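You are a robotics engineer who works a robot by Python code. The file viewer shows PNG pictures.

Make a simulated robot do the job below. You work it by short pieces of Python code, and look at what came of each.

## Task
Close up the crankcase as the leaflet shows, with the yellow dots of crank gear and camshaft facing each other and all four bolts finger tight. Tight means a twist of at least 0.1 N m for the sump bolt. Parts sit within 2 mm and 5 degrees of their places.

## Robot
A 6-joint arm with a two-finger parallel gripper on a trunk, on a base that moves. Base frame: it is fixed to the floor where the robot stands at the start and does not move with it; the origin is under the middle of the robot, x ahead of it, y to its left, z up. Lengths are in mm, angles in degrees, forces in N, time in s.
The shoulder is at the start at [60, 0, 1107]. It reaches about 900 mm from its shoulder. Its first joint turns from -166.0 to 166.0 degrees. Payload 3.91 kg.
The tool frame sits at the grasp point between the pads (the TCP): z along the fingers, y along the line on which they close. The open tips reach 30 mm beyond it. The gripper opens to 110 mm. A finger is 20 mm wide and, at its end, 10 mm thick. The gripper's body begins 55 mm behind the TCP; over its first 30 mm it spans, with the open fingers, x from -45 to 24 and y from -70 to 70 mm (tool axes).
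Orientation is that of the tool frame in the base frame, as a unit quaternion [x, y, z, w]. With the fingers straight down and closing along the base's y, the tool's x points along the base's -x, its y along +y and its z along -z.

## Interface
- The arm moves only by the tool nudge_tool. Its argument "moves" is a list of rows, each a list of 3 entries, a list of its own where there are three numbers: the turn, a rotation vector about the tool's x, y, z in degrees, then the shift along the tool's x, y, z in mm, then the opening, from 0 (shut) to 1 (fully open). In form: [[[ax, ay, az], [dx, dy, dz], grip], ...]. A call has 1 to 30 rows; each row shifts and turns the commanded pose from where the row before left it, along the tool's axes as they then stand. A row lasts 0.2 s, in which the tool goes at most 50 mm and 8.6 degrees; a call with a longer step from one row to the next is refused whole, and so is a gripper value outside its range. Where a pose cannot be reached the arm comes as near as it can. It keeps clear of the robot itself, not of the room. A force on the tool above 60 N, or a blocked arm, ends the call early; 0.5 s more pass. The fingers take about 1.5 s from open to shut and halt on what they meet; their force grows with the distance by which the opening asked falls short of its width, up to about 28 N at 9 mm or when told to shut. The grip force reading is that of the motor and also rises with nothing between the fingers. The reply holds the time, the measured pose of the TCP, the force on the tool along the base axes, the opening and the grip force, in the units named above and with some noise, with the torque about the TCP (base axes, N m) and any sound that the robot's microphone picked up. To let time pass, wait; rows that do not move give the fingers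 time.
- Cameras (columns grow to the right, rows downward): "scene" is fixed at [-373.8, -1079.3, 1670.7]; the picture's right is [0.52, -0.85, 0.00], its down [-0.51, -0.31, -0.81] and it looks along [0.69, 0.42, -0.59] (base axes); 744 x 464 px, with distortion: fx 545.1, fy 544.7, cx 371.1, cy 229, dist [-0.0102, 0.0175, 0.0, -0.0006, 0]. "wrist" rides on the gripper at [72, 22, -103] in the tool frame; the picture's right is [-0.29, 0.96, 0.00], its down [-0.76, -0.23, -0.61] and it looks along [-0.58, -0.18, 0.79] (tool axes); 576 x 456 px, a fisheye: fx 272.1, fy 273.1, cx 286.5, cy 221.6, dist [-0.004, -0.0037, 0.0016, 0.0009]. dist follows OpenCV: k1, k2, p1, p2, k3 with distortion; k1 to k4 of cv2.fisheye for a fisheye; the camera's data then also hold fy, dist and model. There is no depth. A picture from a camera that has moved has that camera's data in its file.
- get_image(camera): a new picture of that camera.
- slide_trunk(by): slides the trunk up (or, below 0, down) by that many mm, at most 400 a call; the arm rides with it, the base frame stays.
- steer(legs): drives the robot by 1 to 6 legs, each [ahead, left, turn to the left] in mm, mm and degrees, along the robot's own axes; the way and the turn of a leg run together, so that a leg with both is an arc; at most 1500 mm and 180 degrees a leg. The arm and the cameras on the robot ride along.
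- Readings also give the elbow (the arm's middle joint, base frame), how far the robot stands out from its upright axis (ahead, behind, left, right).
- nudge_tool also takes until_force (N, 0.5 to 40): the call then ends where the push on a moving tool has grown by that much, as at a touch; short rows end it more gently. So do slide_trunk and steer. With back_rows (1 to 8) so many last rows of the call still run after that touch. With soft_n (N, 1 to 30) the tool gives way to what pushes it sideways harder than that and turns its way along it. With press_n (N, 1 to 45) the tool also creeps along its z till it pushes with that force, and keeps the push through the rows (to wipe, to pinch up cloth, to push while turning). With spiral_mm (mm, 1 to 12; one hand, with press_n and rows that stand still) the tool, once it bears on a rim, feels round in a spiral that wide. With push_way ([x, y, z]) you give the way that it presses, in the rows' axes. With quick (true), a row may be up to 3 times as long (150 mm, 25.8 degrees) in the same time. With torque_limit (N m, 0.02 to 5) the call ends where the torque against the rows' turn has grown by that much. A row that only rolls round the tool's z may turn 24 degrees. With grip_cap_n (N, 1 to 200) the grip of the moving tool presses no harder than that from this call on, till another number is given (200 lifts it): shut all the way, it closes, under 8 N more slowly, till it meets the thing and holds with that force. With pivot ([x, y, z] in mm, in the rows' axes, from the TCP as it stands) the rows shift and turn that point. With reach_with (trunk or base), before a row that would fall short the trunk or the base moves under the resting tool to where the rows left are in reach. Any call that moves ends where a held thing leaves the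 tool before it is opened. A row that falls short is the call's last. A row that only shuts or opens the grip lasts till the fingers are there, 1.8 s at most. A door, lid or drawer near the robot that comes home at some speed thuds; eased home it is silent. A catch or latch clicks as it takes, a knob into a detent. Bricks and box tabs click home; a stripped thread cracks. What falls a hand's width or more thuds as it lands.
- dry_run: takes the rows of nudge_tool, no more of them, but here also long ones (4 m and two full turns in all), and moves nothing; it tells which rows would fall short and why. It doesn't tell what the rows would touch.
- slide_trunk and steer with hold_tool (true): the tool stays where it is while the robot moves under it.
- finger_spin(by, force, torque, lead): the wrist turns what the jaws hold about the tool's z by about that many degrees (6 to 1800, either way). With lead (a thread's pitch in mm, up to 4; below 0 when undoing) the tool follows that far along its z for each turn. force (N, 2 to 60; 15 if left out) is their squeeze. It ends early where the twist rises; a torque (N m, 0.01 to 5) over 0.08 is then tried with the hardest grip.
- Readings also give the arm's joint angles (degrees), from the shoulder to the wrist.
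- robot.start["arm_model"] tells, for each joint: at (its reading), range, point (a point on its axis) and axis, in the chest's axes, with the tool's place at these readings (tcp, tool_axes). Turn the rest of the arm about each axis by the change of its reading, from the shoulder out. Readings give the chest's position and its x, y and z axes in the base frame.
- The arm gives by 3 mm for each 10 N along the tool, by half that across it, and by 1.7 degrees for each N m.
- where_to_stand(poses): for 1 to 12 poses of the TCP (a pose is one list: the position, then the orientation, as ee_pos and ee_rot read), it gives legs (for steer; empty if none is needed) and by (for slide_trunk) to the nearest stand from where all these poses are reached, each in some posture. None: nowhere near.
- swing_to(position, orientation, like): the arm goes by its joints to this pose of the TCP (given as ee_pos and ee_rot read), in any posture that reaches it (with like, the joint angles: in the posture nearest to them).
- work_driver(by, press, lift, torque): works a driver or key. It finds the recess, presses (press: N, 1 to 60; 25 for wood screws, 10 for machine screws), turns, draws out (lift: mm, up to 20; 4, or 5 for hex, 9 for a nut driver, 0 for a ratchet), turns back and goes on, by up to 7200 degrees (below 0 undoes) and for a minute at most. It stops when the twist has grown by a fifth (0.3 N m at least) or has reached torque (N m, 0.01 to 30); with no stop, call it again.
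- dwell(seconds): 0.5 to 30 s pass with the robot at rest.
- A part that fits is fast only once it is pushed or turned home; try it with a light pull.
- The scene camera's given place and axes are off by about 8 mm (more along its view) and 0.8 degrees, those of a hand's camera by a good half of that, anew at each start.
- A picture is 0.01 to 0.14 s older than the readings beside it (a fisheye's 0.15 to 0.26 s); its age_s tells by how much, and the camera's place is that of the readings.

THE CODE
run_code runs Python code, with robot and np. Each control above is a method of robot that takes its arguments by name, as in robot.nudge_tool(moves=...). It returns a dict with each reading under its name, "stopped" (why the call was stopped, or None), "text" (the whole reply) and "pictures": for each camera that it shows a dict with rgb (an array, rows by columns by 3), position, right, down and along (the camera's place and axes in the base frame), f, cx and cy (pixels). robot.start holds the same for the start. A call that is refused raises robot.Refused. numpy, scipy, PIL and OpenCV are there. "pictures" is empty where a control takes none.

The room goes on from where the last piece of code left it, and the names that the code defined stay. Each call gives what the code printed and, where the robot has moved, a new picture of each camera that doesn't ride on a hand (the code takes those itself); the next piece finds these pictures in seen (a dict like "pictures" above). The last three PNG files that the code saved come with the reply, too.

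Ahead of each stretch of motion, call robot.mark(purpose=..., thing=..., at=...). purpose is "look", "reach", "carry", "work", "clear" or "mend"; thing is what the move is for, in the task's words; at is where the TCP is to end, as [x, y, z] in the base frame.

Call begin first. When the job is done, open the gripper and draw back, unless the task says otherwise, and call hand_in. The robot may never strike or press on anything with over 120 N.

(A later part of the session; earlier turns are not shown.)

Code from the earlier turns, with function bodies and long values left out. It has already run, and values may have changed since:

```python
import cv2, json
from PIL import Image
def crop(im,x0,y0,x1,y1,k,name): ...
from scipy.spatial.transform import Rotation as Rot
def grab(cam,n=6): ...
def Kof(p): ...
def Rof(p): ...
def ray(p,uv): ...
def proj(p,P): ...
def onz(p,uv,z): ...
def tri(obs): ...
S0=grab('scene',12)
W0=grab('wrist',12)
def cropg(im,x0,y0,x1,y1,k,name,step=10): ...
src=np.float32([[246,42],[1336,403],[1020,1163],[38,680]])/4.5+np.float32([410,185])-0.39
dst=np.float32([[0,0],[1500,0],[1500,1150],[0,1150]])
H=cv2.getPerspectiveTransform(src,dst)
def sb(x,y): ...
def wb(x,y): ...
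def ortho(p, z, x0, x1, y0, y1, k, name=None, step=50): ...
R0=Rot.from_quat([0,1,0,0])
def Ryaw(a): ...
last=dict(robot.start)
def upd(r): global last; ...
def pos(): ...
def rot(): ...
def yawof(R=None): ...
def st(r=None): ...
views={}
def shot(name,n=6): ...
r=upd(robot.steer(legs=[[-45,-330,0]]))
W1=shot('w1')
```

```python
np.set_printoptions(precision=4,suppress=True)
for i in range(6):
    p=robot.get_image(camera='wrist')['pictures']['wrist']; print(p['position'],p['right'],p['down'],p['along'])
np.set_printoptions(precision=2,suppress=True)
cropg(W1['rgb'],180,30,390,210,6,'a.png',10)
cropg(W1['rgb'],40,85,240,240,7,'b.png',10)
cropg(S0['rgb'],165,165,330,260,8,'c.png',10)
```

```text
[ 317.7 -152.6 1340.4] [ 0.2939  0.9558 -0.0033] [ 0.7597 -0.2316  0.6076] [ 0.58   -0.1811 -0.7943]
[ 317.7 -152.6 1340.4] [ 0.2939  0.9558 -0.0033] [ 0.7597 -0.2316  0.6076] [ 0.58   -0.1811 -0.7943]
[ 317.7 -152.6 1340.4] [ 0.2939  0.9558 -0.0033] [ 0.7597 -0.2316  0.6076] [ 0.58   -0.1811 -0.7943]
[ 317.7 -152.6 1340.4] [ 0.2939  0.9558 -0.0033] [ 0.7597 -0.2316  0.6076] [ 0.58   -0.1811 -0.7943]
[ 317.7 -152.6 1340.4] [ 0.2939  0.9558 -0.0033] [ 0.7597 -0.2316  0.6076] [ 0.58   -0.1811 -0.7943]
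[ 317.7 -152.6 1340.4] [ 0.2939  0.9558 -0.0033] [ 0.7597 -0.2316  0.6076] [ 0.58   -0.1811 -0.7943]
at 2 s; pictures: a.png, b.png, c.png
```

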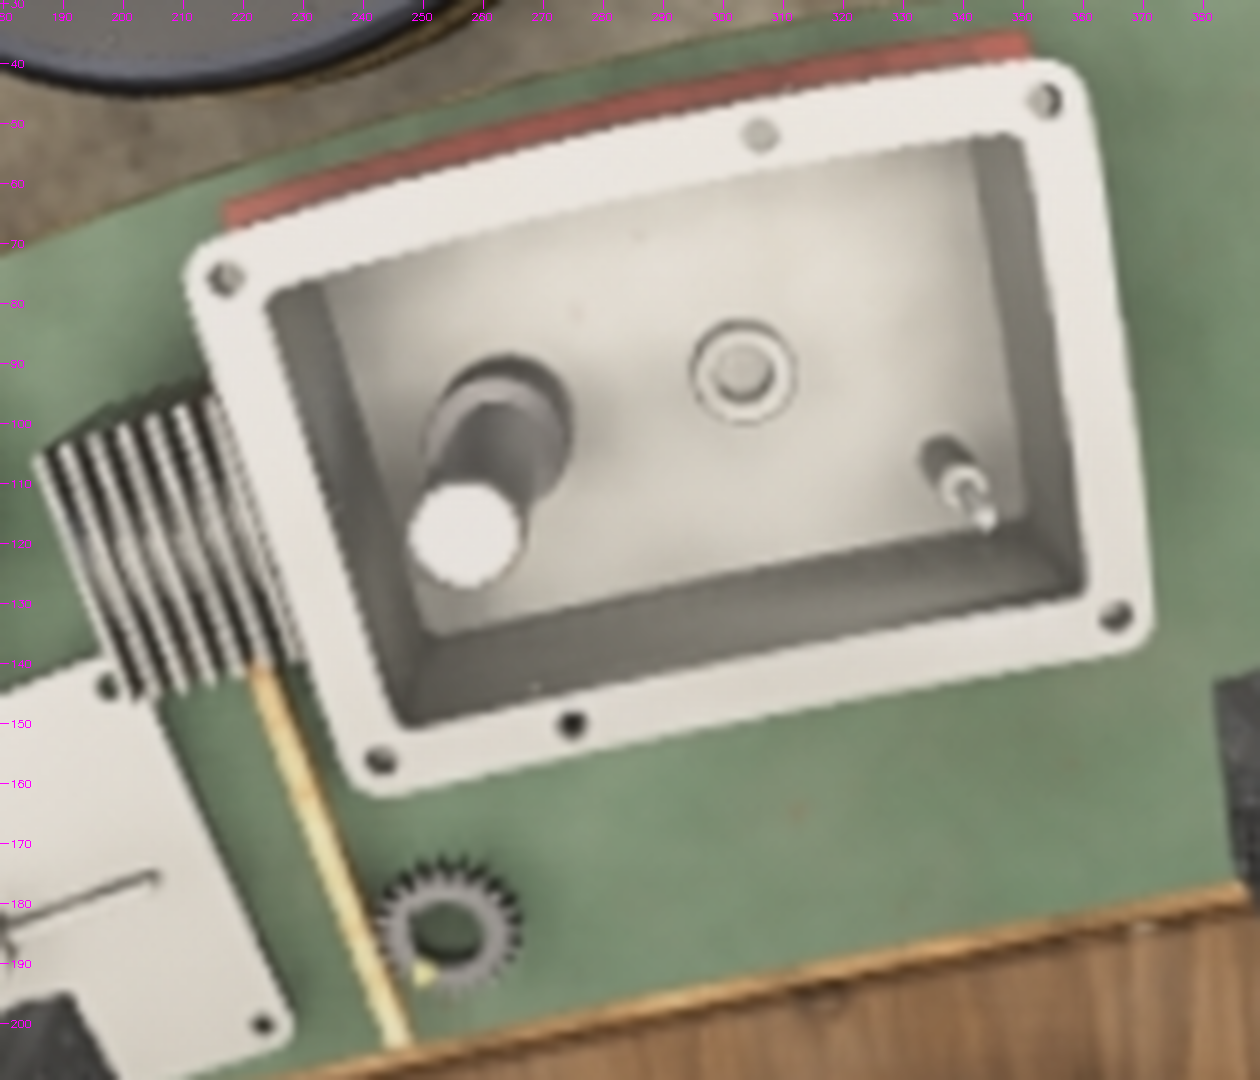

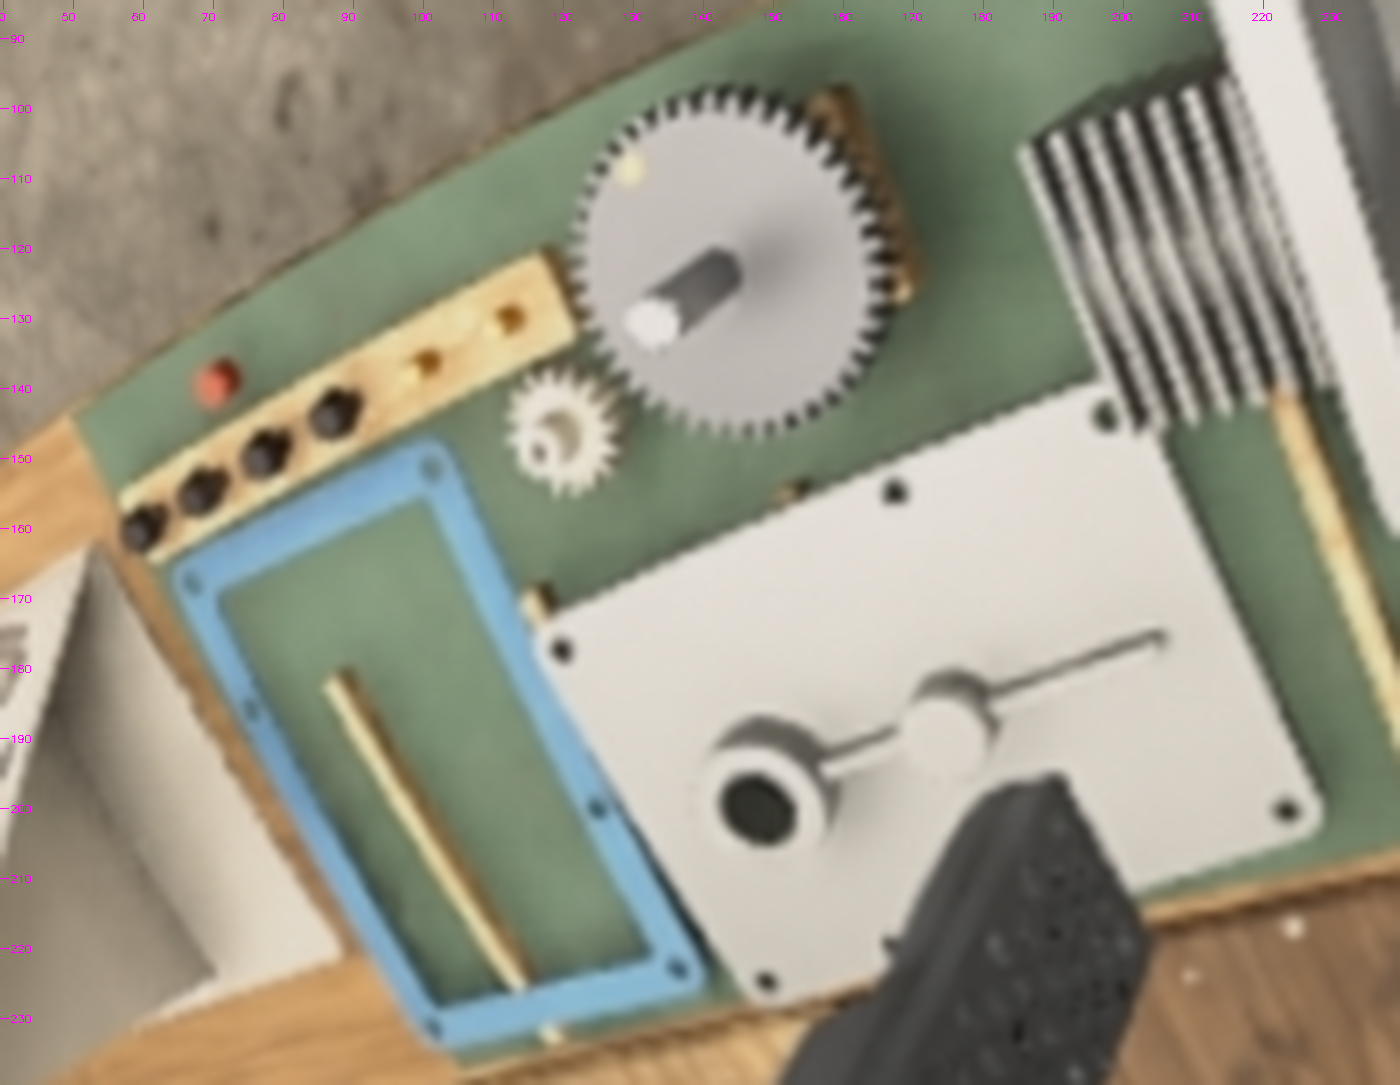

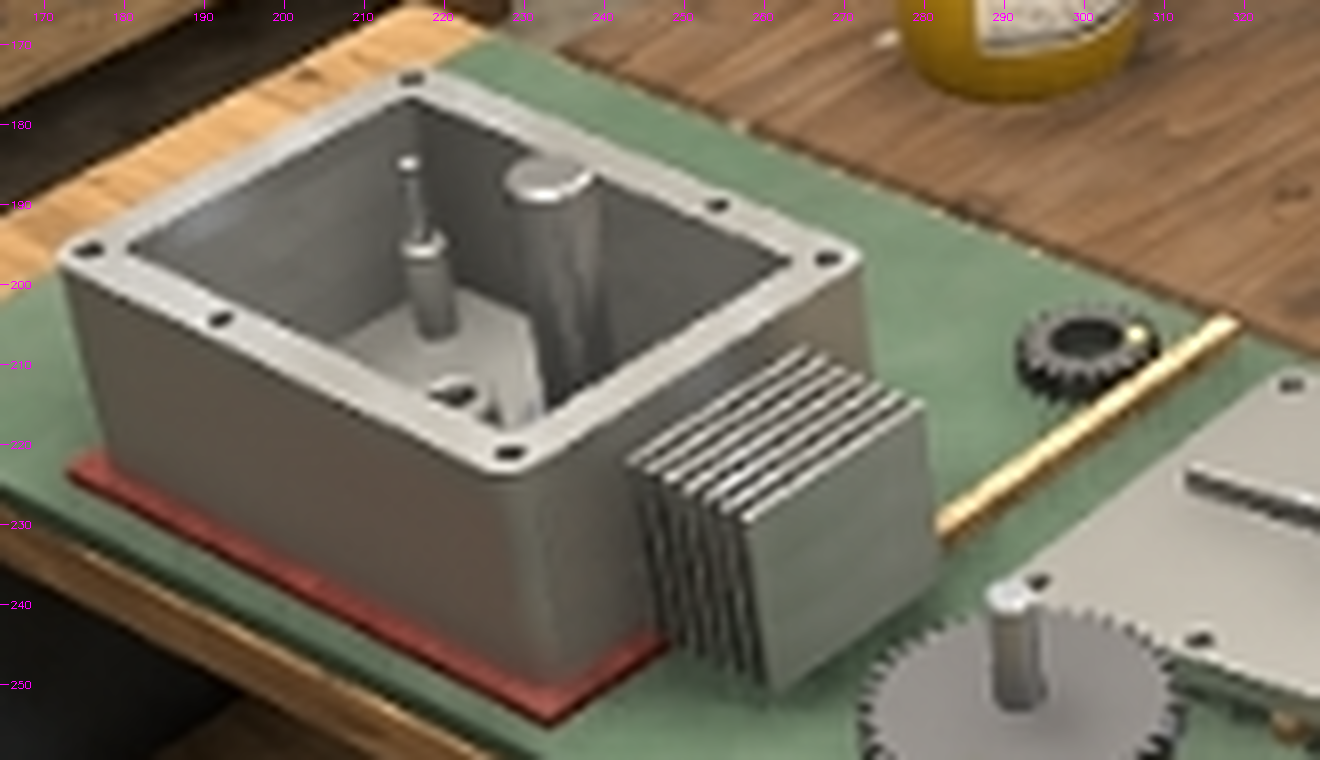

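```python
from scipy.spatial.transform import Slerp
gnow=1.0
def plan(wps,grip=None,v=42,w=7.8,sm=3,p0=None,r0=None):
    P=[pos() if p0 is None else p0]; R=[rot() if r0 is None else r0]
    for p,r in wps:
        P.append(np.array(p,float)); R.append(R[-1] if r is None else (r if isinstance(r,Rot) else Ryaw(r)))
    c=[0]
    for i in range(1,len(P)):
        c.append(c[-1]+max(np.linalg.norm(P[i]-P[i-1])/v,np.degrees((R[i]*R[i-1].inv()).magnitude())/w,1e-3))
    n=int(np.ceil(c[-1])); s=np.linspace(0,c[-1],n+1)
    Ps=np.stack([np.interp(s,c,np.array(P)[:,k]) for k in range(3)],1)
    Rs=Slerp(c,Rot.concatenate(R))(np.clip(s,0,c[-1]))
    idx=np.r_[[0]*(sm-1),np.arange(n+1),[n]*(sm-1)].astype(int)
    out=[(Ps[idx[i:i+sm]].mean(0),Rs[idx[i:i+sm]].mean()) for i in range(len(idx)-sm+1)]
    g=gnow if grip is None else grip
    rows=[]
    for (pa,ra),(pb,rb) in zip(out[:-1],out[1:]):
        rows.append([[float(x) for x in (ra.inv()*rb).as_rotvec(degrees=True)],[float(x) for x in ra.inv().apply(pb-pa)],float(g)])
    return rows
def go(wps,width=None,v=42,w=7.8,sm=3,p0=None,r0=None,**kw):
    global gnow
    rows=plan(wps,None if width is None else width/110,v,w,sm,p0,r0)
    gnow=rows[-1][2]
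    for i in range(0,len(rows),30):
        r=upd(robot.nudge_tool(moves=rows[i:i+30],**kw))
        if r['stopped']: break
    st(r); return r
rows=plan([([475,-235,1085],-45)],64/110)
print(len(rows)); print(robot.dry_run(moves=rows))
robot.mark(purpose='reach',thing='crank gear',at=[546,-300,890])
r=go([([475,-235,1085],-45)],64)
print(r['text'], r['pictures'].keys())
W2=shot('w2')
cropg(W2['rgb'],0,0,576,456,2.4,'a.png',20)
```

```text
8
{'stopped': None, 'text': 'every row is in reach', 'every row is in reach': '', 'pictures': {}}
t 5.0 pos [474.7, -236.5, 1085.4] ypr [-44.92   0.06   0.15] F [-0.5, -0.5, 0.4] T [0.01, 0.02, -0.04] w 63.9 ff 0.1 stop None
    ["joints allow a turn about the tool's z of: [110.0, -220.0]"]
t: 5.0
ee_pos: [474.7, -236.5, 1085.4]
ee_rot: [0.382, 0.924, 0.001, -0.001]
wrist_force: [-0.5, -0.5, 0.4]
torque: [0.01, 0.02, -0.04]
gripper_width: 63.9
finger_force: 0.1
joint angles: [-11.9, 31.4, 0.0, 78.6, 0.1, 70.0, 56.3]
elbow: [173.4, -302.5, 1435.9]
joints allow a turn about the tool's z of: [110.0, -220.0]
trunk travel left (down, up): [-547.0, 43.0]
robot x, y, heading: [-44.9, -332.5, -0.6]
stands out: [576.0, 296.0, 296.0, 296.0]
chest position: [-45.2, -331.3, 1107.0]
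chest axes: [[1.0, -0.0055, -0.0007], [0.0055, 1.0, -0.0006], [0.0007, 0.0006, 1.0]] dict_keys([])
at 5 s; pictures: scene, a.png
```

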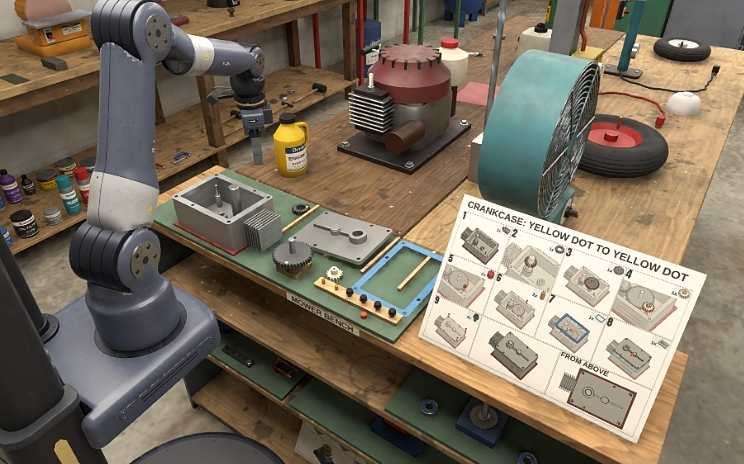

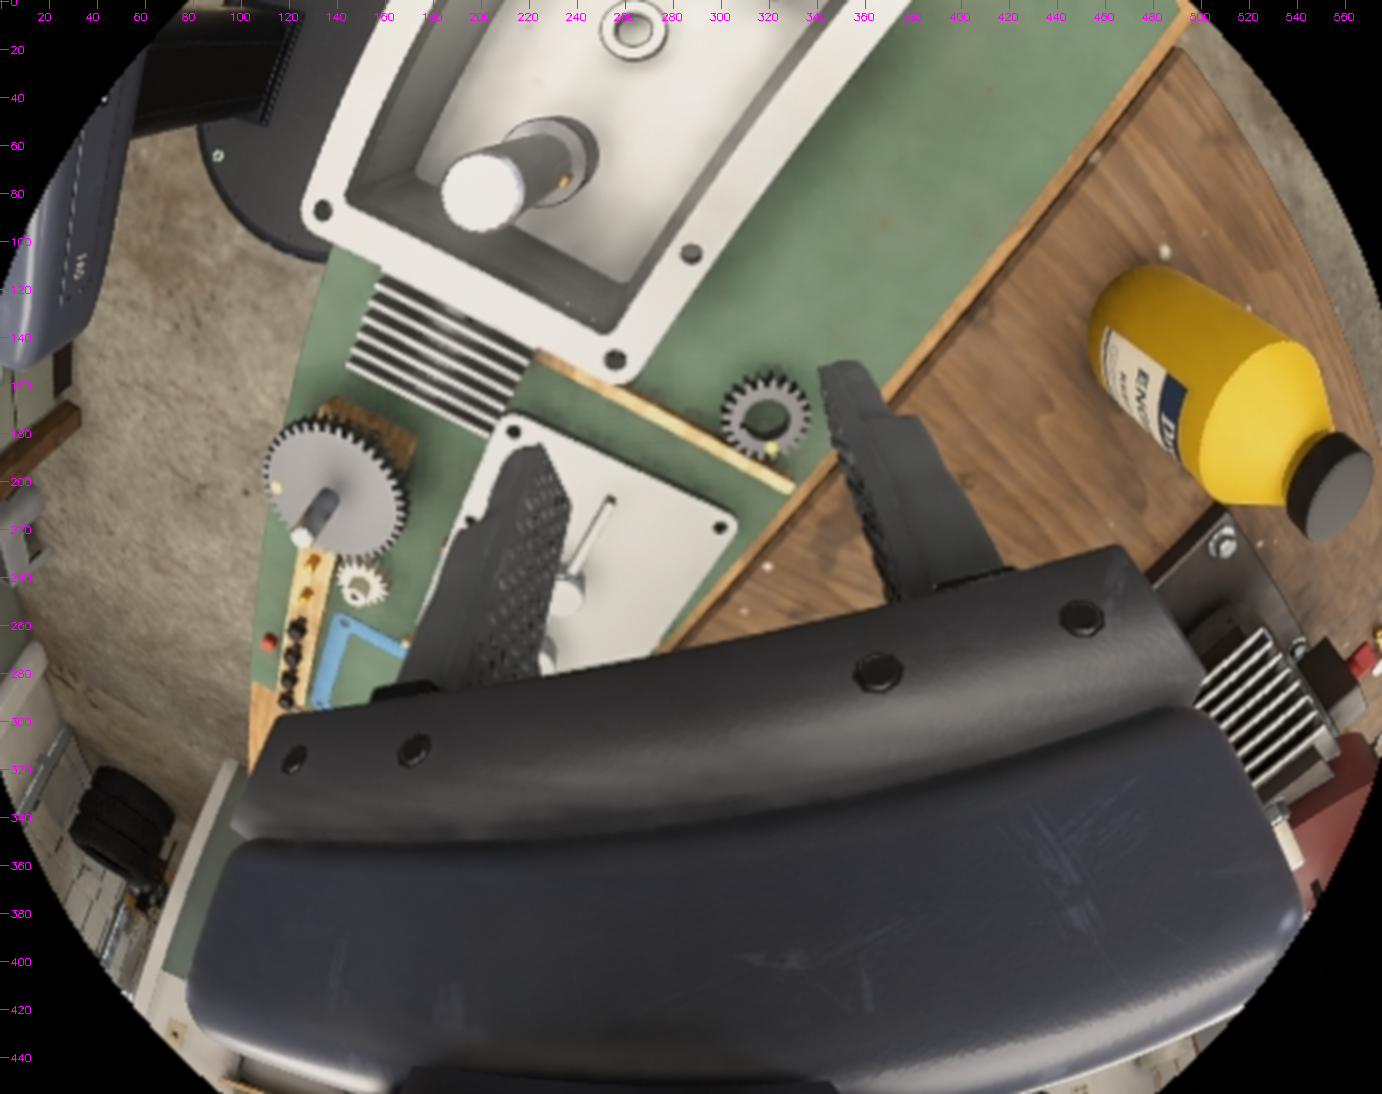

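```python
def c2(x,y,x0,y0,k): return np.array([x/k+x0-.5,y/k+y0-.5])
print(tri([(W1,c2(447,933,180,30,6)),(W2,c2(765,419,0,0,2.4)),(W0,c2(708,893,0,60,6))]))
print(tri([(W1,c2(381,761,180,30,6)),(W2,c2(615,360,0,0,2.4)),(W0,c2(518,795,0,60,6))]))
print(tri([(W1,c2(464,534,180,30,6)),(W2,c2(481,193,0,0,2.4)),(W0,c2(427,662,0,60,6))]))
G=tri([(W1,c2(447,933,180,30,6)),(W2,c2(765,419,0,0,2.4)),(W0,c2(708,893,0,60,6))])[0]
r=go([([G[0],G[1],975],-90)],64)
W3=shot('w3')
cropg(W3['rgb'],0,0,576,456,2.4,'a.png',20)
```

```text
(array([ 546.34, -289.9 ,  884.01]), [array([ 0.1, -0.7]), array([-0.7,  0.1]), array([0.2, 0.7])])
(array([ 456.47, -265.92,  958.89]), [array([ 0.1, -0.5]), array([-1.3,  0.1]), array([0.4, 0.7])])
(array([ 396.01, -216.98, 1003.55]), [array([-0. , -0.6]), array([-1.2,  0.2]), array([0.5, 0.7])])
t 7.0 pos [547.1, -290.5, 974.9] ypr [-90.    -0.16   0.16] F [-0.4, 0.0, 0.3] T [0.0, -0.03, 0.05] w 63.9 ff 0.2 stop None
    ["joints allow a turn about the tool's z of: [70.0, -260.0]"]
at 7 s; pictures: scene, a.png
```

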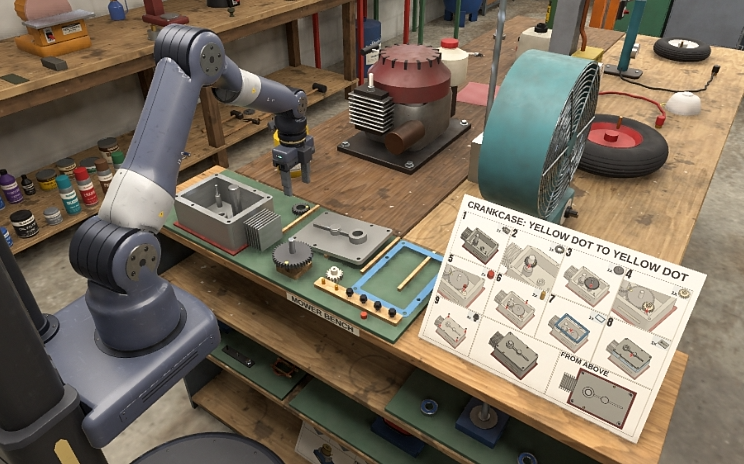

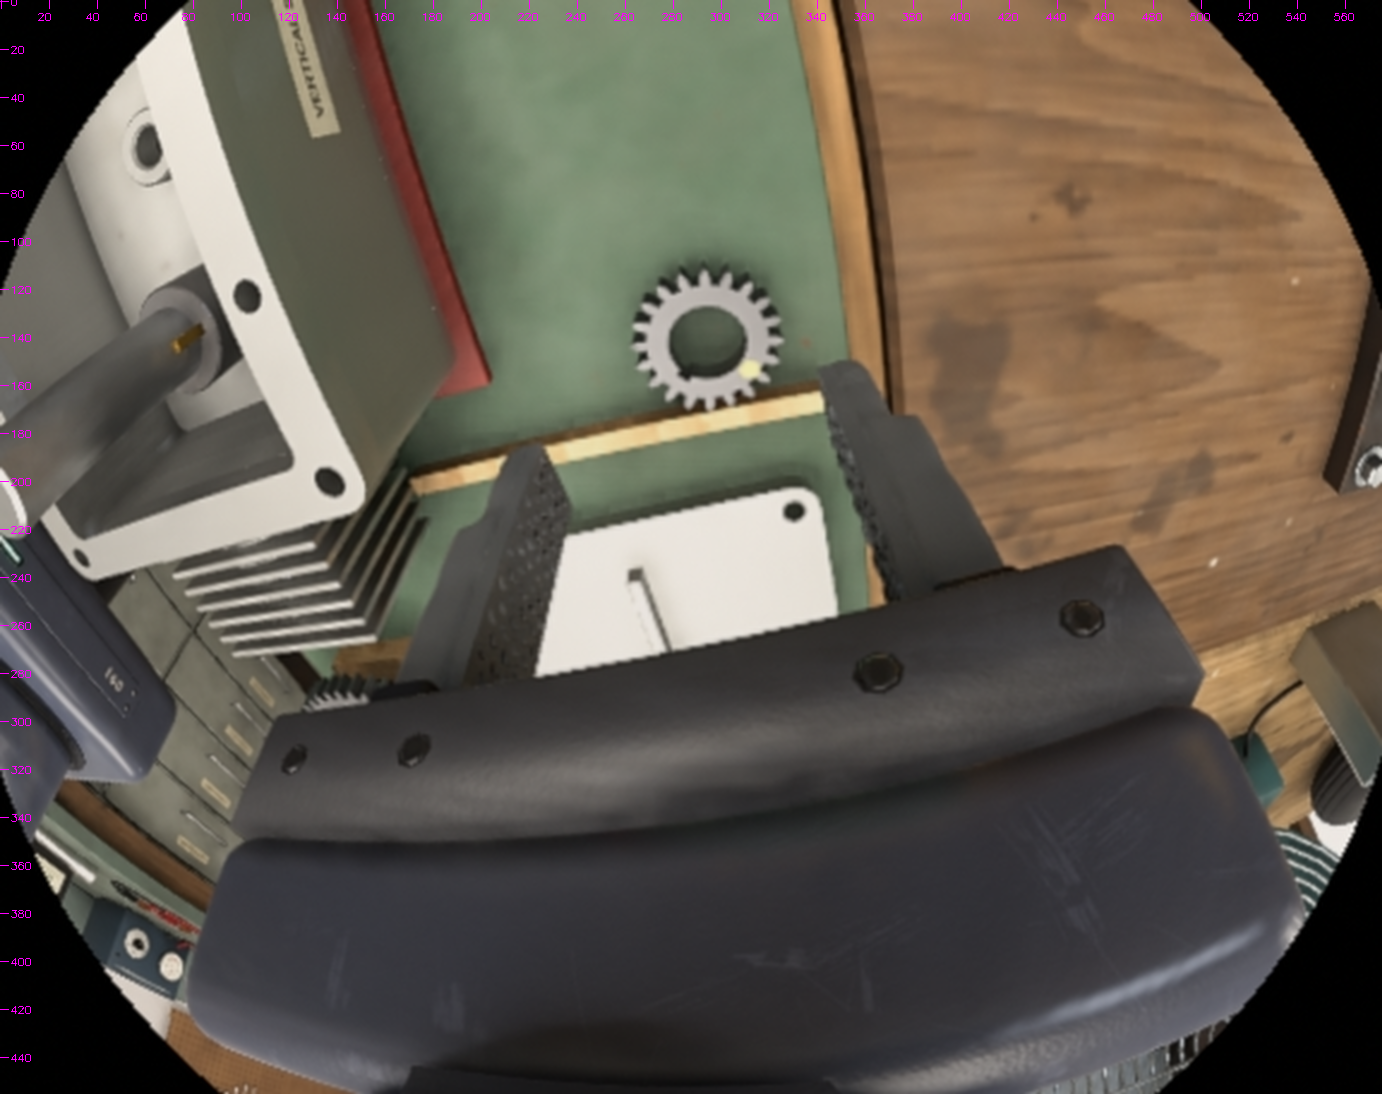

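```python
from scipy.optimize import least_squares
from scipy.ndimage import map_coordinates, gaussian_filter1d
def chan(p,ch=None):
    a=p['rgb'].astype(np.float32)
    if ch is None: return a.mean(2)
    return a@np.array(ch,np.float32)
def samp(img,uv): return map_coordinates(img,[uv[:,1],uv[:,0]],order=3,mode='nearest')
def fitcirc(p,C,r,pol,dr=None,ch=None,ang=None,it=3,fixr=False,ret=False):
    # pol +1: brighter outside
    img=chan(p,ch); C=np.array(C,float); dr=dr or max(2.5,r*0.45)
    a=np.radians(np.arange(0,360,7.5) if ang is None else np.array(ang,float)); u=np.c_[np.cos(a),np.sin(a),0*a]
    for k in range(it):
        rr=np.linspace(max(r-dr,0.1),r+dr,61)
        P=C+u[:,None]*rr[None,:,None]
        v=samp(img,proj(p,P.reshape(-1,3))).reshape(len(a),-1)
        g=gaussian_filter1d(v,2,axis=1,order=1,mode='nearest'); g=g*pol if pol else abs(g)
        j=g.argmax(1); w=g.max(1); e=[]
        for gi,ji in zip(g,j):
            lo=hi=ji
            while lo>0 and gi[lo-1]>0.6*gi[ji]: lo-=1
            while hi<60 and gi[hi+1]>0.6*gi[ji]: hi+=1
            ww=gi[lo:hi+1]-0.6*gi[ji]+1e-9; e.append((rr[lo:hi+1]*ww).sum()/ww.sum())
        E=C+u*np.array(e)[:,None]; ok=(w>0.25*np.median(w))&(j>0)&(j<60)
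        f=lambda x:np.hypot(E[ok,0]-x[0],E[ok,1]-x[1])-(r if fixr else x[2])
        s=least_squares(f,[C[0],C[1],r],loss='cauchy',f_scale=0.25)
        C[:2]=s.x[:2]
        if not fixr: r=s.x[2]
        dr=max(dr*0.8,1.2)
    if ret: return C,r,np.std(s.fun),E[ok]
    return C,r,np.std(s.fun)
obs={}
def addc(vn,name,uv,z,r,pol,view=None,**kw):
    p=view or views[vn]; C,rr,e=fitcirc(p,onz(p,uv,z),r,pol,**kw); q=proj(p,C)
    obs[(vn,name)]=q; print(vn,name,C,'r %.2f e %.2f'%(rr,e),'duv',q-uv)
ZR=959;ZC=893
a=lambda x,y:c2(x,y,0,60,6)
for n,xy,z,rr,pol in [('c1',(767,217),ZR,4,1),('c2',(945,642),ZR,4,1),('c3',(518,795),ZR,4,1),('c4',(345,461),ZR,4,1),('d1',(592,302),ZR,4,1),('d2',(614,764),ZR,4,1),('v2',(615,967),ZC,4,1),('vd1',(362,763),ZC,4,1),('v4',(225,858),ZC,4,1),('vd2',(432,1049),ZC,4,1),('v3',(374,1071),ZC,4,1),('vb',(328,963),910,12.5,1)]: addc('w0',n,a(*xy),z,rr,pol)
a=lambda x,y:c2(x,y,180,30,6)
for n,xy,z,rr,pol in [('c1',(1044,101),ZR,4,1),('c2',(1116,616),ZR,4,1),('c3',(381,761),ZR,4,1),('c4',(226,278),ZR,4,1),('d1',(760,135),ZR,4,1),('d2',(572,724),ZR,4,1),('v2',(262,1025),ZC,4,1),('shaft',(464,534),1004,11.5,-1)]: addc('w1',n,a(*xy),z,rr,pol)
a=lambda x,y:c2(x,y,40,85,7)
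for n,xy,z,rr,pol in [('v1',(1104,417),ZC,4,1),('vd1',(895,492),ZC,4,1),('v4',(562,650),ZC,4,1),('v3',(767,981),ZC,4,1),('vb',(758,809),910,12.5,1)]: addc('w1',n,a(*xy),z,rr,pol)
a=lambda x,y:c2(x,y,0,0,2.4)
for n,xy,z,rr,pol in [('c3',(615,360),ZR,4,1),('c4',(323,210),ZR,4,1),('d2',(691,253),ZR,4,1),('v2',(720,527),ZC,4,1),('v1',(514,431),ZC,4,1),('shaft',(481,193),1004,11.5,-1)]: addc('w2',n,a(*xy),z,rr,pol)
for n,xy,z,rr,pol in [('c3',(329,481),ZR,4,1),('c4',(81,557),ZR,4,1),('d2',(247,296),ZR,4,1),('v2',(794,511),ZC,4,1)]: addc('w3',n,a(*xy),z,rr,pol)
YEL=[.5,.5,-1]
addc('w3','gdot',a(750,369),884,3,-1,ch=YEL);addc('w2','gdot',a(771,448),884,3,-1,ch=YEL);addc('w1','gdot',c2(425,973,180,30,6),884,3,-1,ch=YEL)
addc('w2','cdot',a(276,487),925,3,-1,ch=YEL);addc('w1','cdot',c2(629,167,40,85,7),925,3,-1,ch=YEL)
cropg(W3['rgb'],180,95,420,300,5.5,'a.png',10)
cropg(W3['rgb'],0,30,160,250,6,'b.png',10)
cropg(W2['rgb'],160,0,310,120,9,'c.png',10)
```

```text
w0 c1 [340.76 -67.37 959.  ] r 3.84 e 0.21 duv [-0.03  0.36]
w0 c2 [469.41 -77.42 959.  ] r 3.62 e 0.13 duv [0.04 0.16]
w0 c3 [ 455.03 -265.62  959.  ] r 3.46 e 0.11 duv [0.1  0.07]
w0 c4 [ 326.48 -256.31  959.  ] r 3.80 e 0.14 duv [-0.08  0.01]
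w0 d1 [ 333.81 -132.28  959.  ] r 3.32 e 0.12 duv [-0.05  0.13]
w0 d2 [ 460.78 -216.22  959.  ] r 3.21 e 0.10 duv [0.07 0.1 ]
w0 v2 [ 555.53 -353.3   893.  ] r 4.10 e 0.07 duv [0.05 0.03]
w0 vd1 [ 425.84 -420.79  893.  ] r 3.17 e 0.21 duv [0.06 0.12]
w0 v4 [ 426.32 -561.66  893.  ] r 4.03 e 0.13 duv [0.09 0.14]
w0 vd2 [ 558.76 -507.7   893.  ] r 4.04 e 0.21 duv [-0.    0.12]
w0 v3 [ 557.1  -564.92  893.  ] r 3.98 e 0.09 duv [ 0.02 -0.01]
w0 vb [ 492.22 -511.33  910.  ] r 12.72 e 0.48 duv [-0.02  0.27]
w1 c1 [342.71 -68.02 959.  ] r 4.12 e 0.20 duv [0.21 0.05]
w1 c2 [471.06 -77.88 959.  ] r 4.14 e 0.27 duv [0.12 0.05]
w1 c3 [ 457.11 -266.38  959.  ] r 3.88 e 0.15 duv [-0.   -0.03]
w1 c4 [ 328.88 -256.9   959.  ] r 4.15 e 0.18 duv [0.02 0.21]
w1 d1 [ 335.98 -132.3   959.  ] r 4.05 e 0.12 duv [0.08 0.11]
w1 d2 [ 462.88 -216.71  959.  ] r 3.18 e 0.15 duv [0.11 0.16]
w1 v2 [ 557.11 -359.44  893.  ] r 3.05 e 0.05 duv [0.22 0.1 ]
w1 shaft [ 396.7  -217.02 1004.  ] r 11.33 e 0.33 duv [ 0.09 -0.05]
w1 v1 [ 431.09 -356.52  893.  ] r 3.37 e 0.35 duv [0.26 0.26]
w1 vd1 [ 428.28 -422.96  893.  ] r 3.20 e 0.11 duv [0.05 0.13]
w1 v4 [ 430.35 -556.8   893.  ] r 3.53 e 0.07 duv [0.02 0.17]
w1 v3 [ 560.98 -559.28  893.  ] r 3.37 e 0.07 duv [-0.02  0.09]
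w1 vb [ 495.85 -508.05  910.  ] r 12.90 e 0.38 duv [0.01 0.18]
w2 c3 [ 457.66 -265.27  959.  ] r 4.16 e 0.11 duv [0.18 0.13]
w2 c4 [ 329.02 -255.84  959.  ] r 4.20 e 0.11 duv [-0.02  0.34]
w2 d2 [ 463.43 -216.08  959.  ] r 3.81 e 0.10 duv [0.25 0.43]
w2 v2 [ 558.02 -356.03  893.  ] r 3.74 e 0.22 duv [0.16 0.26]
w2 v1 [ 432.45 -352.88  893.  ] r 3.79 e 0.10 duv [-0.06  0.32]
w2 shaft [ 396.64 -216.72 1004.  ] r 11.34 e 0.70 duv [-0.46  0.24]
w3 c3 [ 465.52 -265.1   959.  ] r 4.14 e 0.08 duv [0.32 0.59]
w3 c4 [ 340.63 -253.69  959.  ] r 3.92 e 0.09 duv [0.21 0.49]
w3 d2 [ 471.5  -217.01  959.  ] r 3.85 e 0.06 duv [0.11 0.34]
w3 v2 [ 566.27 -354.78  893.  ] r 3.83 e 0.15 duv [0.06 0.22]
w3 gdot [ 564.08 -302.75  884.  ] r 3.24 e 0.13 duv [-0.01  0.21]
w2 gdot [ 559.47 -302.55  884.  ] r 3.58 e 0.19 duv [0.28 0.05]
w1 gdot [ 559.67 -303.28  884.  ] r 3.85 e 0.13 duv [-0.11  0.06]
w2 cdot [ 317.08 -426.3   925.  ] r 3.94 e 0.24 duv [ 0.3  -0.01]
w1 cdot [ 314.56 -430.3   925.  ] r 4.04 e 0.10 duv [0.33 0.11]
at 7 s; pictures: a.png, b.png, c.png
```

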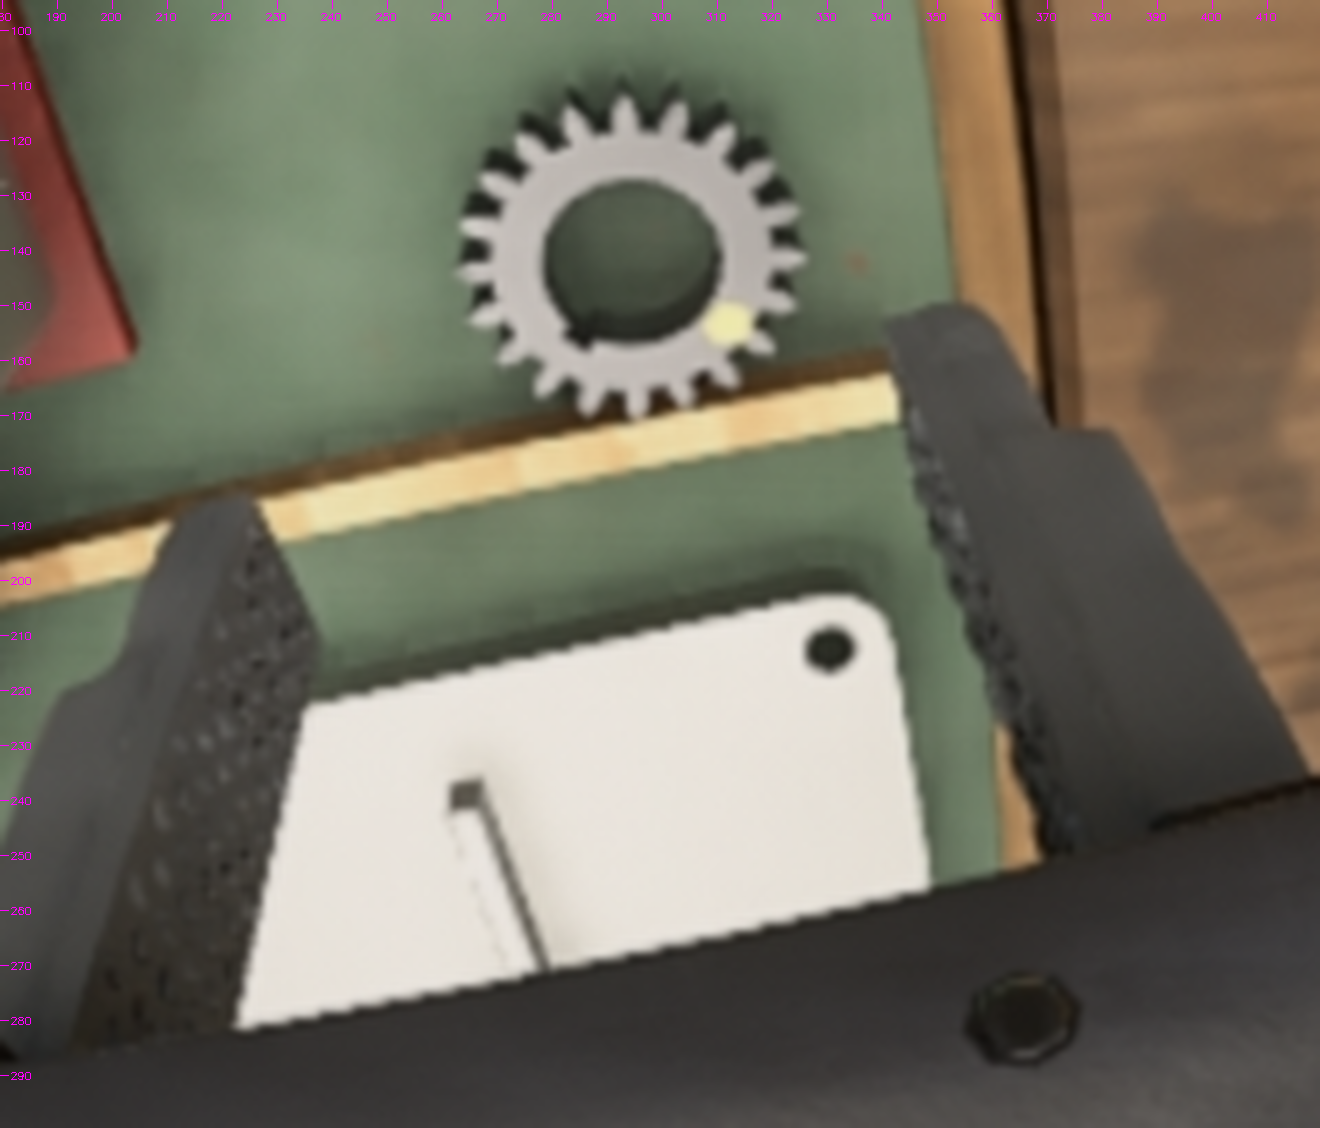

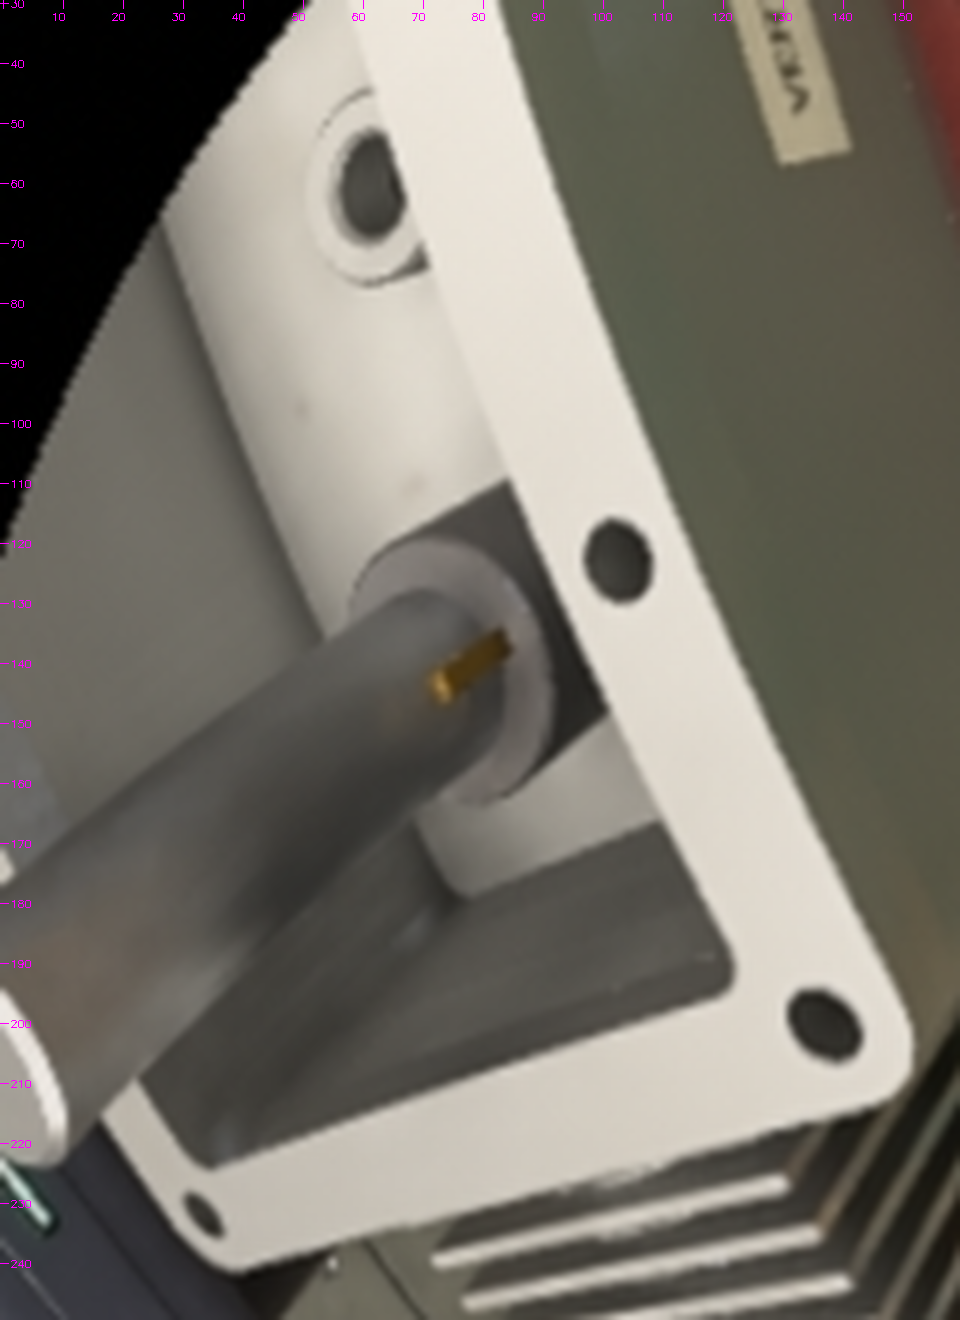

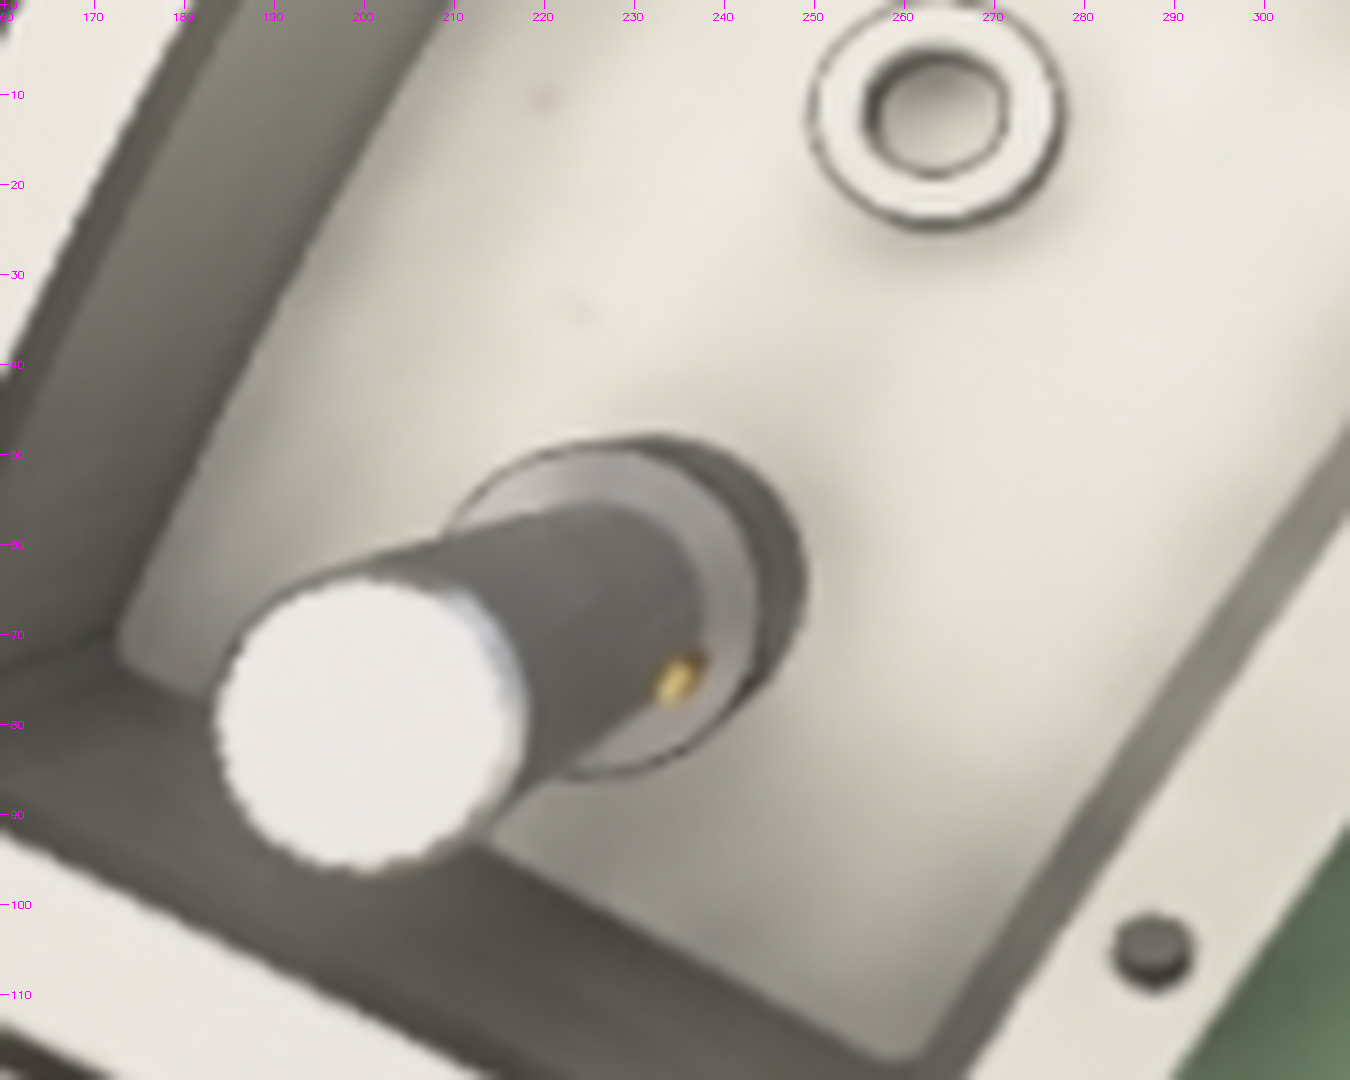

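```python
NOMP=np.array([72,22,-103.])
_R=Rot.from_quat(W0['tq']).as_matrix()
# nominal camera axes in tool frame (averaged)
def nomR():
    return Rot.concatenate([Rot.from_quat(v['tq']).inv()*Rot.from_matrix(Rof(v)) for v in views.values()]).mean()
print([Rot.from_quat(v['tq']).inv().apply(v['position']-v['tp']) for v in views.values()])
np.set_printoptions(precision=4); print(nomR().as_matrix().T); np.set_printoptions(precision=2)
def adj(p,he,d=None):
    R=Rof(p); q=dict(p); o=p['position']+R@he[:3]; R2=R@Rot.from_rotvec(he[3:6],degrees=True).as_matrix()
    if d is not None:
        Rd=Rot.from_rotvec(d[3:],degrees=True).as_matrix()
        o=p['tp']+d[:3]+Rd@(o-p['tp']); R2=Rd@R2
    q['position']=o; q['right'],q['down'],q['along']=R2.T
    return q
groups=[['c1','c2','c3','c4','d1','d2'],['v1','v2','v3','v4','vd1','vd2']]
def BA(sp=0.3,sr=0.1,verbose=True,extra=None):
    global HE,PT,DV
    vn=sorted({k[0] for k in obs}); pn=sorted({k[1] for k in obs if sum(kk[1]==k[1] for kk in obs)>1})
    X0=[tri([(views[v],obs[(v,n)]) for v in vn if (v,n) in obs])[0] for n in pn]
    idx={v:[i for i,n in enumerate(pn) if (v,n) in obs] for v in vn}
    U={v:np.array([obs[(v,pn[i])] for i in idx[v]]) for v in vn}
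    def f(x):
        he=x[:6]; D=x[6:6+6*len(vn)].reshape(-1,6); X=x[6+6*len(vn):].reshape(-1,3)
        res=[he[:3]/3,he[3:]/0.4,(D[:,:3]/sp).ravel(),(D[:,3:]/sr).ravel()]
        for j,v in enumerate(vn):
            if idx[v]:
                e=((proj(adj(views[v],he,D[j]),X[idx[v]])-U[v])/0.15).ravel()
                res.append(e/(1+(e/2.5)**2)**0.25)
        for g in groups:
            z=np.array([X[pn.index(n),2] for n in g if n in pn])
            if len(z): res.append((z-z.mean())/0.1)
        if extra: res.append(extra(he))
        return np.concatenate(res)
    s=least_squares(f,np.r_[np.zeros(6+6*len(vn)),np.ravel(X0)])
    sd=np.sqrt(np.diag(np.linalg.inv(s.jac.T@s.jac)))
    HE=s.x[:6]; DV=dict(zip(vn,s.x[6:6+6*len(vn)].reshape(-1,6))); PT=dict(zip(pn,s.x[6+6*len(vn):].reshape(-1,3)))
    print('HE',HE,'sd',sd[:6],'cost',2*s.cost,'dof',len(s.fun)-len(s.x))
    if verbose:
        for v in vn: print(v,DV[v],'rms',np.sqrt(np.mean((proj(cam(v),np.array([PT[pn[i]] for i in idx[v]]))-U[v])**2)).round(2))
        for i,n in enumerate(pn): print(n,PT[n],sd[6+6*len(vn)+3*i:][:3])
def cam(v): return adj(views[v],HE,DV.get(v))
BA()
for a,b in [('c1','c2'),('c4','c3'),('c1','c4'),('c2','c3'),('v1','v2'),('v4','v3'),('v1','v4'),('v2','v3')]:
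    d=PT[b]-PT[a]; print(a,b,np.linalg.norm(d).round(2),np.degrees(np.arctan2(d[1],d[0])).round(2))
```

```text
[array([  72.3,   23.2, -103.1]), array([  72.44,   21.96, -102.2 ]), array([  73.07,   20.71, -101.29]), array([  72.39,   21.59, -101.83])]
[[-0.2895  0.9572 -0.0004]
 [-0.7593 -0.2299 -0.6088]
 [-0.5828 -0.1759  0.7933]]
HE [ 0.59 -0.62  0.19 -0.59  0.21  0.09] sd [0.67 1.9  2.43 0.11 0.1  0.1 ] cost 142.49131585814516 dof 44
w0 [ 0.12  0.25  0.01  0.17 -0.11  0.06] rms 0.37
w1 [-0.52 -0.34 -0.18 -0.18  0.18 -0.23] rms 0.12
w2 [ 0.73 -0.11 -0.33 -0.03 -0.14 -0.12] rms 0.14
w3 [-0.34  0.21  0.5   0.01  0.06  0.29] rms 0.16
c1 [345.89 -67.23 954.36] [0.57 0.58 3.04]
c2 [475.98 -77.67 954.39] [0.64 0.61 3.04]
c3 [ 461.43 -268.52  954.36] [0.53 0.48 3.04]
c4 [ 331.16 -257.81  954.39] [0.51 0.5  3.04]
cdot [ 316.56 -436.53  915.73] [0.66 1.   3.2 ]
d1 [ 338.96 -132.23  954.37] [0.52 0.55 3.04]
d2 [ 467.49 -218.29  954.25] [0.56 0.52 3.04]
gdot [ 564.58 -305.49  882.46] [0.7  0.69 3.21]
shaft [ 399.35 -217.64 1002.17] [0.48 0.5  3.1 ]
v1 [ 436.4  -361.99  881.97] [0.6  0.74 3.19]
v2 [ 567.06 -365.83  881.95] [0.72 0.8  3.18]
v3 [ 570.22 -572.81  881.98] [1.01 1.4  3.19]
v4 [ 435.54 -568.98  881.99] [0.83 1.36 3.19]
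vb [ 500.09 -513.49  905.88] [0.98 1.7  3.43]
vd1 [ 433.81 -430.75  881.97] [0.66 0.95 3.19]
c1 c2 130.51 -4.59
c4 c3 130.71 -4.7
c1 c4 191.14 -94.42
c2 c3 191.4 -94.36
v1 v2 130.71 -1.68
v4 v3 134.73 -1.63
v1 v4 207.0 -90.24
v2 v3 207.01 -89.13
at 7 s; pictures: none, as the robot has not moved
```

```python
groups=[['c1','c2','c3','c4','d1','d2']]
def dists():
  for a,b in [('c1','c2'),('c4','c3'),('c1','c4'),('c2','c3'),('v1','v2'),('v4','v3'),('v1','v4'),('v2','v3')]:
    d=PT[b]-PT[a]; print(a,b,np.linalg.norm(d).round(2),np.degrees(np.arctan2(d[1],d[0])).round(2))
BA(0.05,0.01); dists()
BA(0.5,0.1); dists()
for v in views.values(): print((Rot.from_quat(v['tq']).inv()*Rot.from_matrix(Rof(v))*nomR().inv()).as_rotvec(degrees=True))
```

```text
HE [-4.15  4.9   3.75  0.79  0.28 -0.23] sd [0.33 1.89 2.42 0.1  0.05 0.03] cost 330.8965451986296 dof 39
w0 [ 0.02  0.03 -0.01  0.   -0.01  0.01] rms 0.33
w1 [-0.06 -0.06 -0.03 -0.01  0.02 -0.01] rms 0.38
w2 [ 0.1   0.01  0.01 -0.   -0.01  0.  ] rms 0.81
w3 [-0.06  0.02  0.03  0.    0.    0.  ] rms 0.91
c1 [342.25 -71.24 955.18] [0.4  0.49 3.02]
c2 [471.16 -80.63 955.16] [0.41 0.47 3.02]
c3 [ 458.   -270.01  955.02] [0.32 0.34 3.02]
c4 [ 328.68 -261.26  955.22] [0.39 0.38 3.02]
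cdot [ 313.66 -438.06  915.55] [0.63 1.03 3.24]
d1 [ 335.79 -136.08  955.17] [0.39 0.45 3.02]
d2 [ 463.27 -220.62  955.01] [0.35 0.41 3.02]
gdot [ 559.71 -306.89  878.21] [0.39 0.36 3.11]
shaft [ 396.09 -221.15 1006.95] [0.29 0.47 3.07]
v1 [ 431.41 -361.74  882.65] [0.38 1.01 3.51]
v2 [ 562.18 -366.47  878.17] [0.4  0.43 3.1 ]
v3 [ 558.3  -555.4   894.12] [0.85 1.41 3.35]
v4 [ 429.91 -555.11  894.32] [0.6  1.48 3.39]
vb [ 495.31 -507.92  908.87] [0.66 1.2  3.3 ]
vd1 [ 429.51 -428.49  885.49] [0.53 0.87 3.24]
c1 c2 129.26 -4.17
c4 c3 129.62 -3.87
c1 c4 190.5 -94.08
c2 c3 189.83 -93.98
v1 v2 130.93 -2.07
v4 v3 128.39 -0.13
v1 v4 193.73 -90.44
v2 v3 189.63 -91.18
HE [-0.4   0.22  0.37 -0.44  0.23 -0.01] sd [0.81 1.94 2.45 0.12 0.11 0.12] cost 72.88410935968425 dof 39
w0 [ 0.25  0.66 -0.16  0.03 -0.04 -0.01] rms 0.07
w1 [-0.79 -0.83 -0.44 -0.02  0.09 -0.2 ] rms 0.09
w2 [ 1.05 -0.1  -0.54 -0.04 -0.1  -0.12] rms 0.11
w3 [-0.51  0.27  1.14  0.01  0.05  0.34] rms 0.16
c1 [345.17 -68.29 955.83] [0.7  0.7  3.07]
c2 [474.85 -78.42 955.86] [0.78 0.75 3.07]
c3 [ 460.66 -268.56  955.83] [0.67 0.63 3.07]
c4 [ 330.96 -258.25  955.86] [0.61 0.61 3.07]
cdot [ 316.72 -435.97  917.11] [0.81 1.12 3.24]
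d1 [ 338.36 -133.17  955.85] [0.64 0.66 3.07]
d2 [ 466.57 -218.6   955.76] [0.7  0.65 3.07]
gdot [ 563.38 -305.26  883.38] [0.87 0.86 3.27]
shaft [ 398.91 -218.37 1002.8 ] [0.59 0.62 3.12]
v1 [ 435.77 -361.51  883.44] [0.76 1.07 3.4 ]
v2 [ 566.04 -365.66  882.53] [0.9  1.   3.25]
v3 [ 561.62 -557.6   897.04] [1.47 2.23 3.57]
v4 [ 432.11 -555.95  895.14] [1.09 2.26 3.62]
vb [ 497.94 -508.88  910.81] [1.16 1.82 3.47]
vd1 [ 432.54 -428.16  886.22] [0.9  1.29 3.39]
c1 c2 130.08 -4.47
c4 c3 130.11 -4.55
c1 c4 190.49 -94.28
c2 c3 190.67 -94.27
v1 v2 130.34 -1.82
v4 v3 129.54 -0.73
v1 v4 194.83 -91.08
v2 v3 192.54 -91.32
[0.03 0.04 0.06]
[ 0.06  0.03 -0.08]
[ 0.03  0.01 -0.09]
[-0.12 -0.08  0.1 ]
at 7 s; pictures: none, as the robot has not moved
```

```python
print(robot.mark(purpose='reach',thing='crank gear',at=[549,-292,903]))
RN=nomR()
def toolcam(he=None):
    M=RN.as_matrix(); p={k:W3[k] for k in('f','fy','cx','cy','dist','model')}
    p.update(position=np.array([72.3,21.9,-102.6]),right=M[:,0],down=M[:,1],along=M[:,2])
    return adj(p,HE if he is None else he)
def overlay(p,pts,x0,y0,x1,y1,k,name,lines=(),img=None,gam=1.0):
    im=(p['rgb'] if img is None else img)
    im=(255*(im/255.)**gam).astype(np.uint8)
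    c=cv2.resize(im[y0:y1,x0:x1],None,fx=k,fy=k,interpolation=cv2.INTER_CUBIC).copy()
    T=lambda P:((proj(p,np.array(P,float).reshape(-1,3))+.5-[x0,y0])*k-.5)
    for L in lines: cv2.polylines(c,[np.round(T(L)*16).astype(np.int32)],False,(255,0,255),1,cv2.LINE_AA,4)
    if len(pts):
        for q in T(pts): cv2.circle(c,tuple(np.round(q*16).astype(int).tolist()),32,(0,255,255),-1,cv2.LINE_AA,4)
    if name: Image.fromarray(c).save(name)
    return c
def fing(w):
    L=[]
    for s in(-1,1):
        y=s*w/2; L.append([[10,y,-20],[10,y,30],[-10,y,30],[-10,y,-20]]); L.append([[10,y,30],[10,y+10*s,30],[10,y+10*s,0]])
    return L
tc=toolcam()
overlay(tc,[],170,130,430,300,5,'a.png',fing(63.9),W3['rgb'],0.6)
overlay(tc,[],110,120,480,310,3.8,'b.png',fing(109.9),W0['rgb'],0.6);
```

```text
{'pictures': {}}
at 7 s; pictures: a.png, b.png
```

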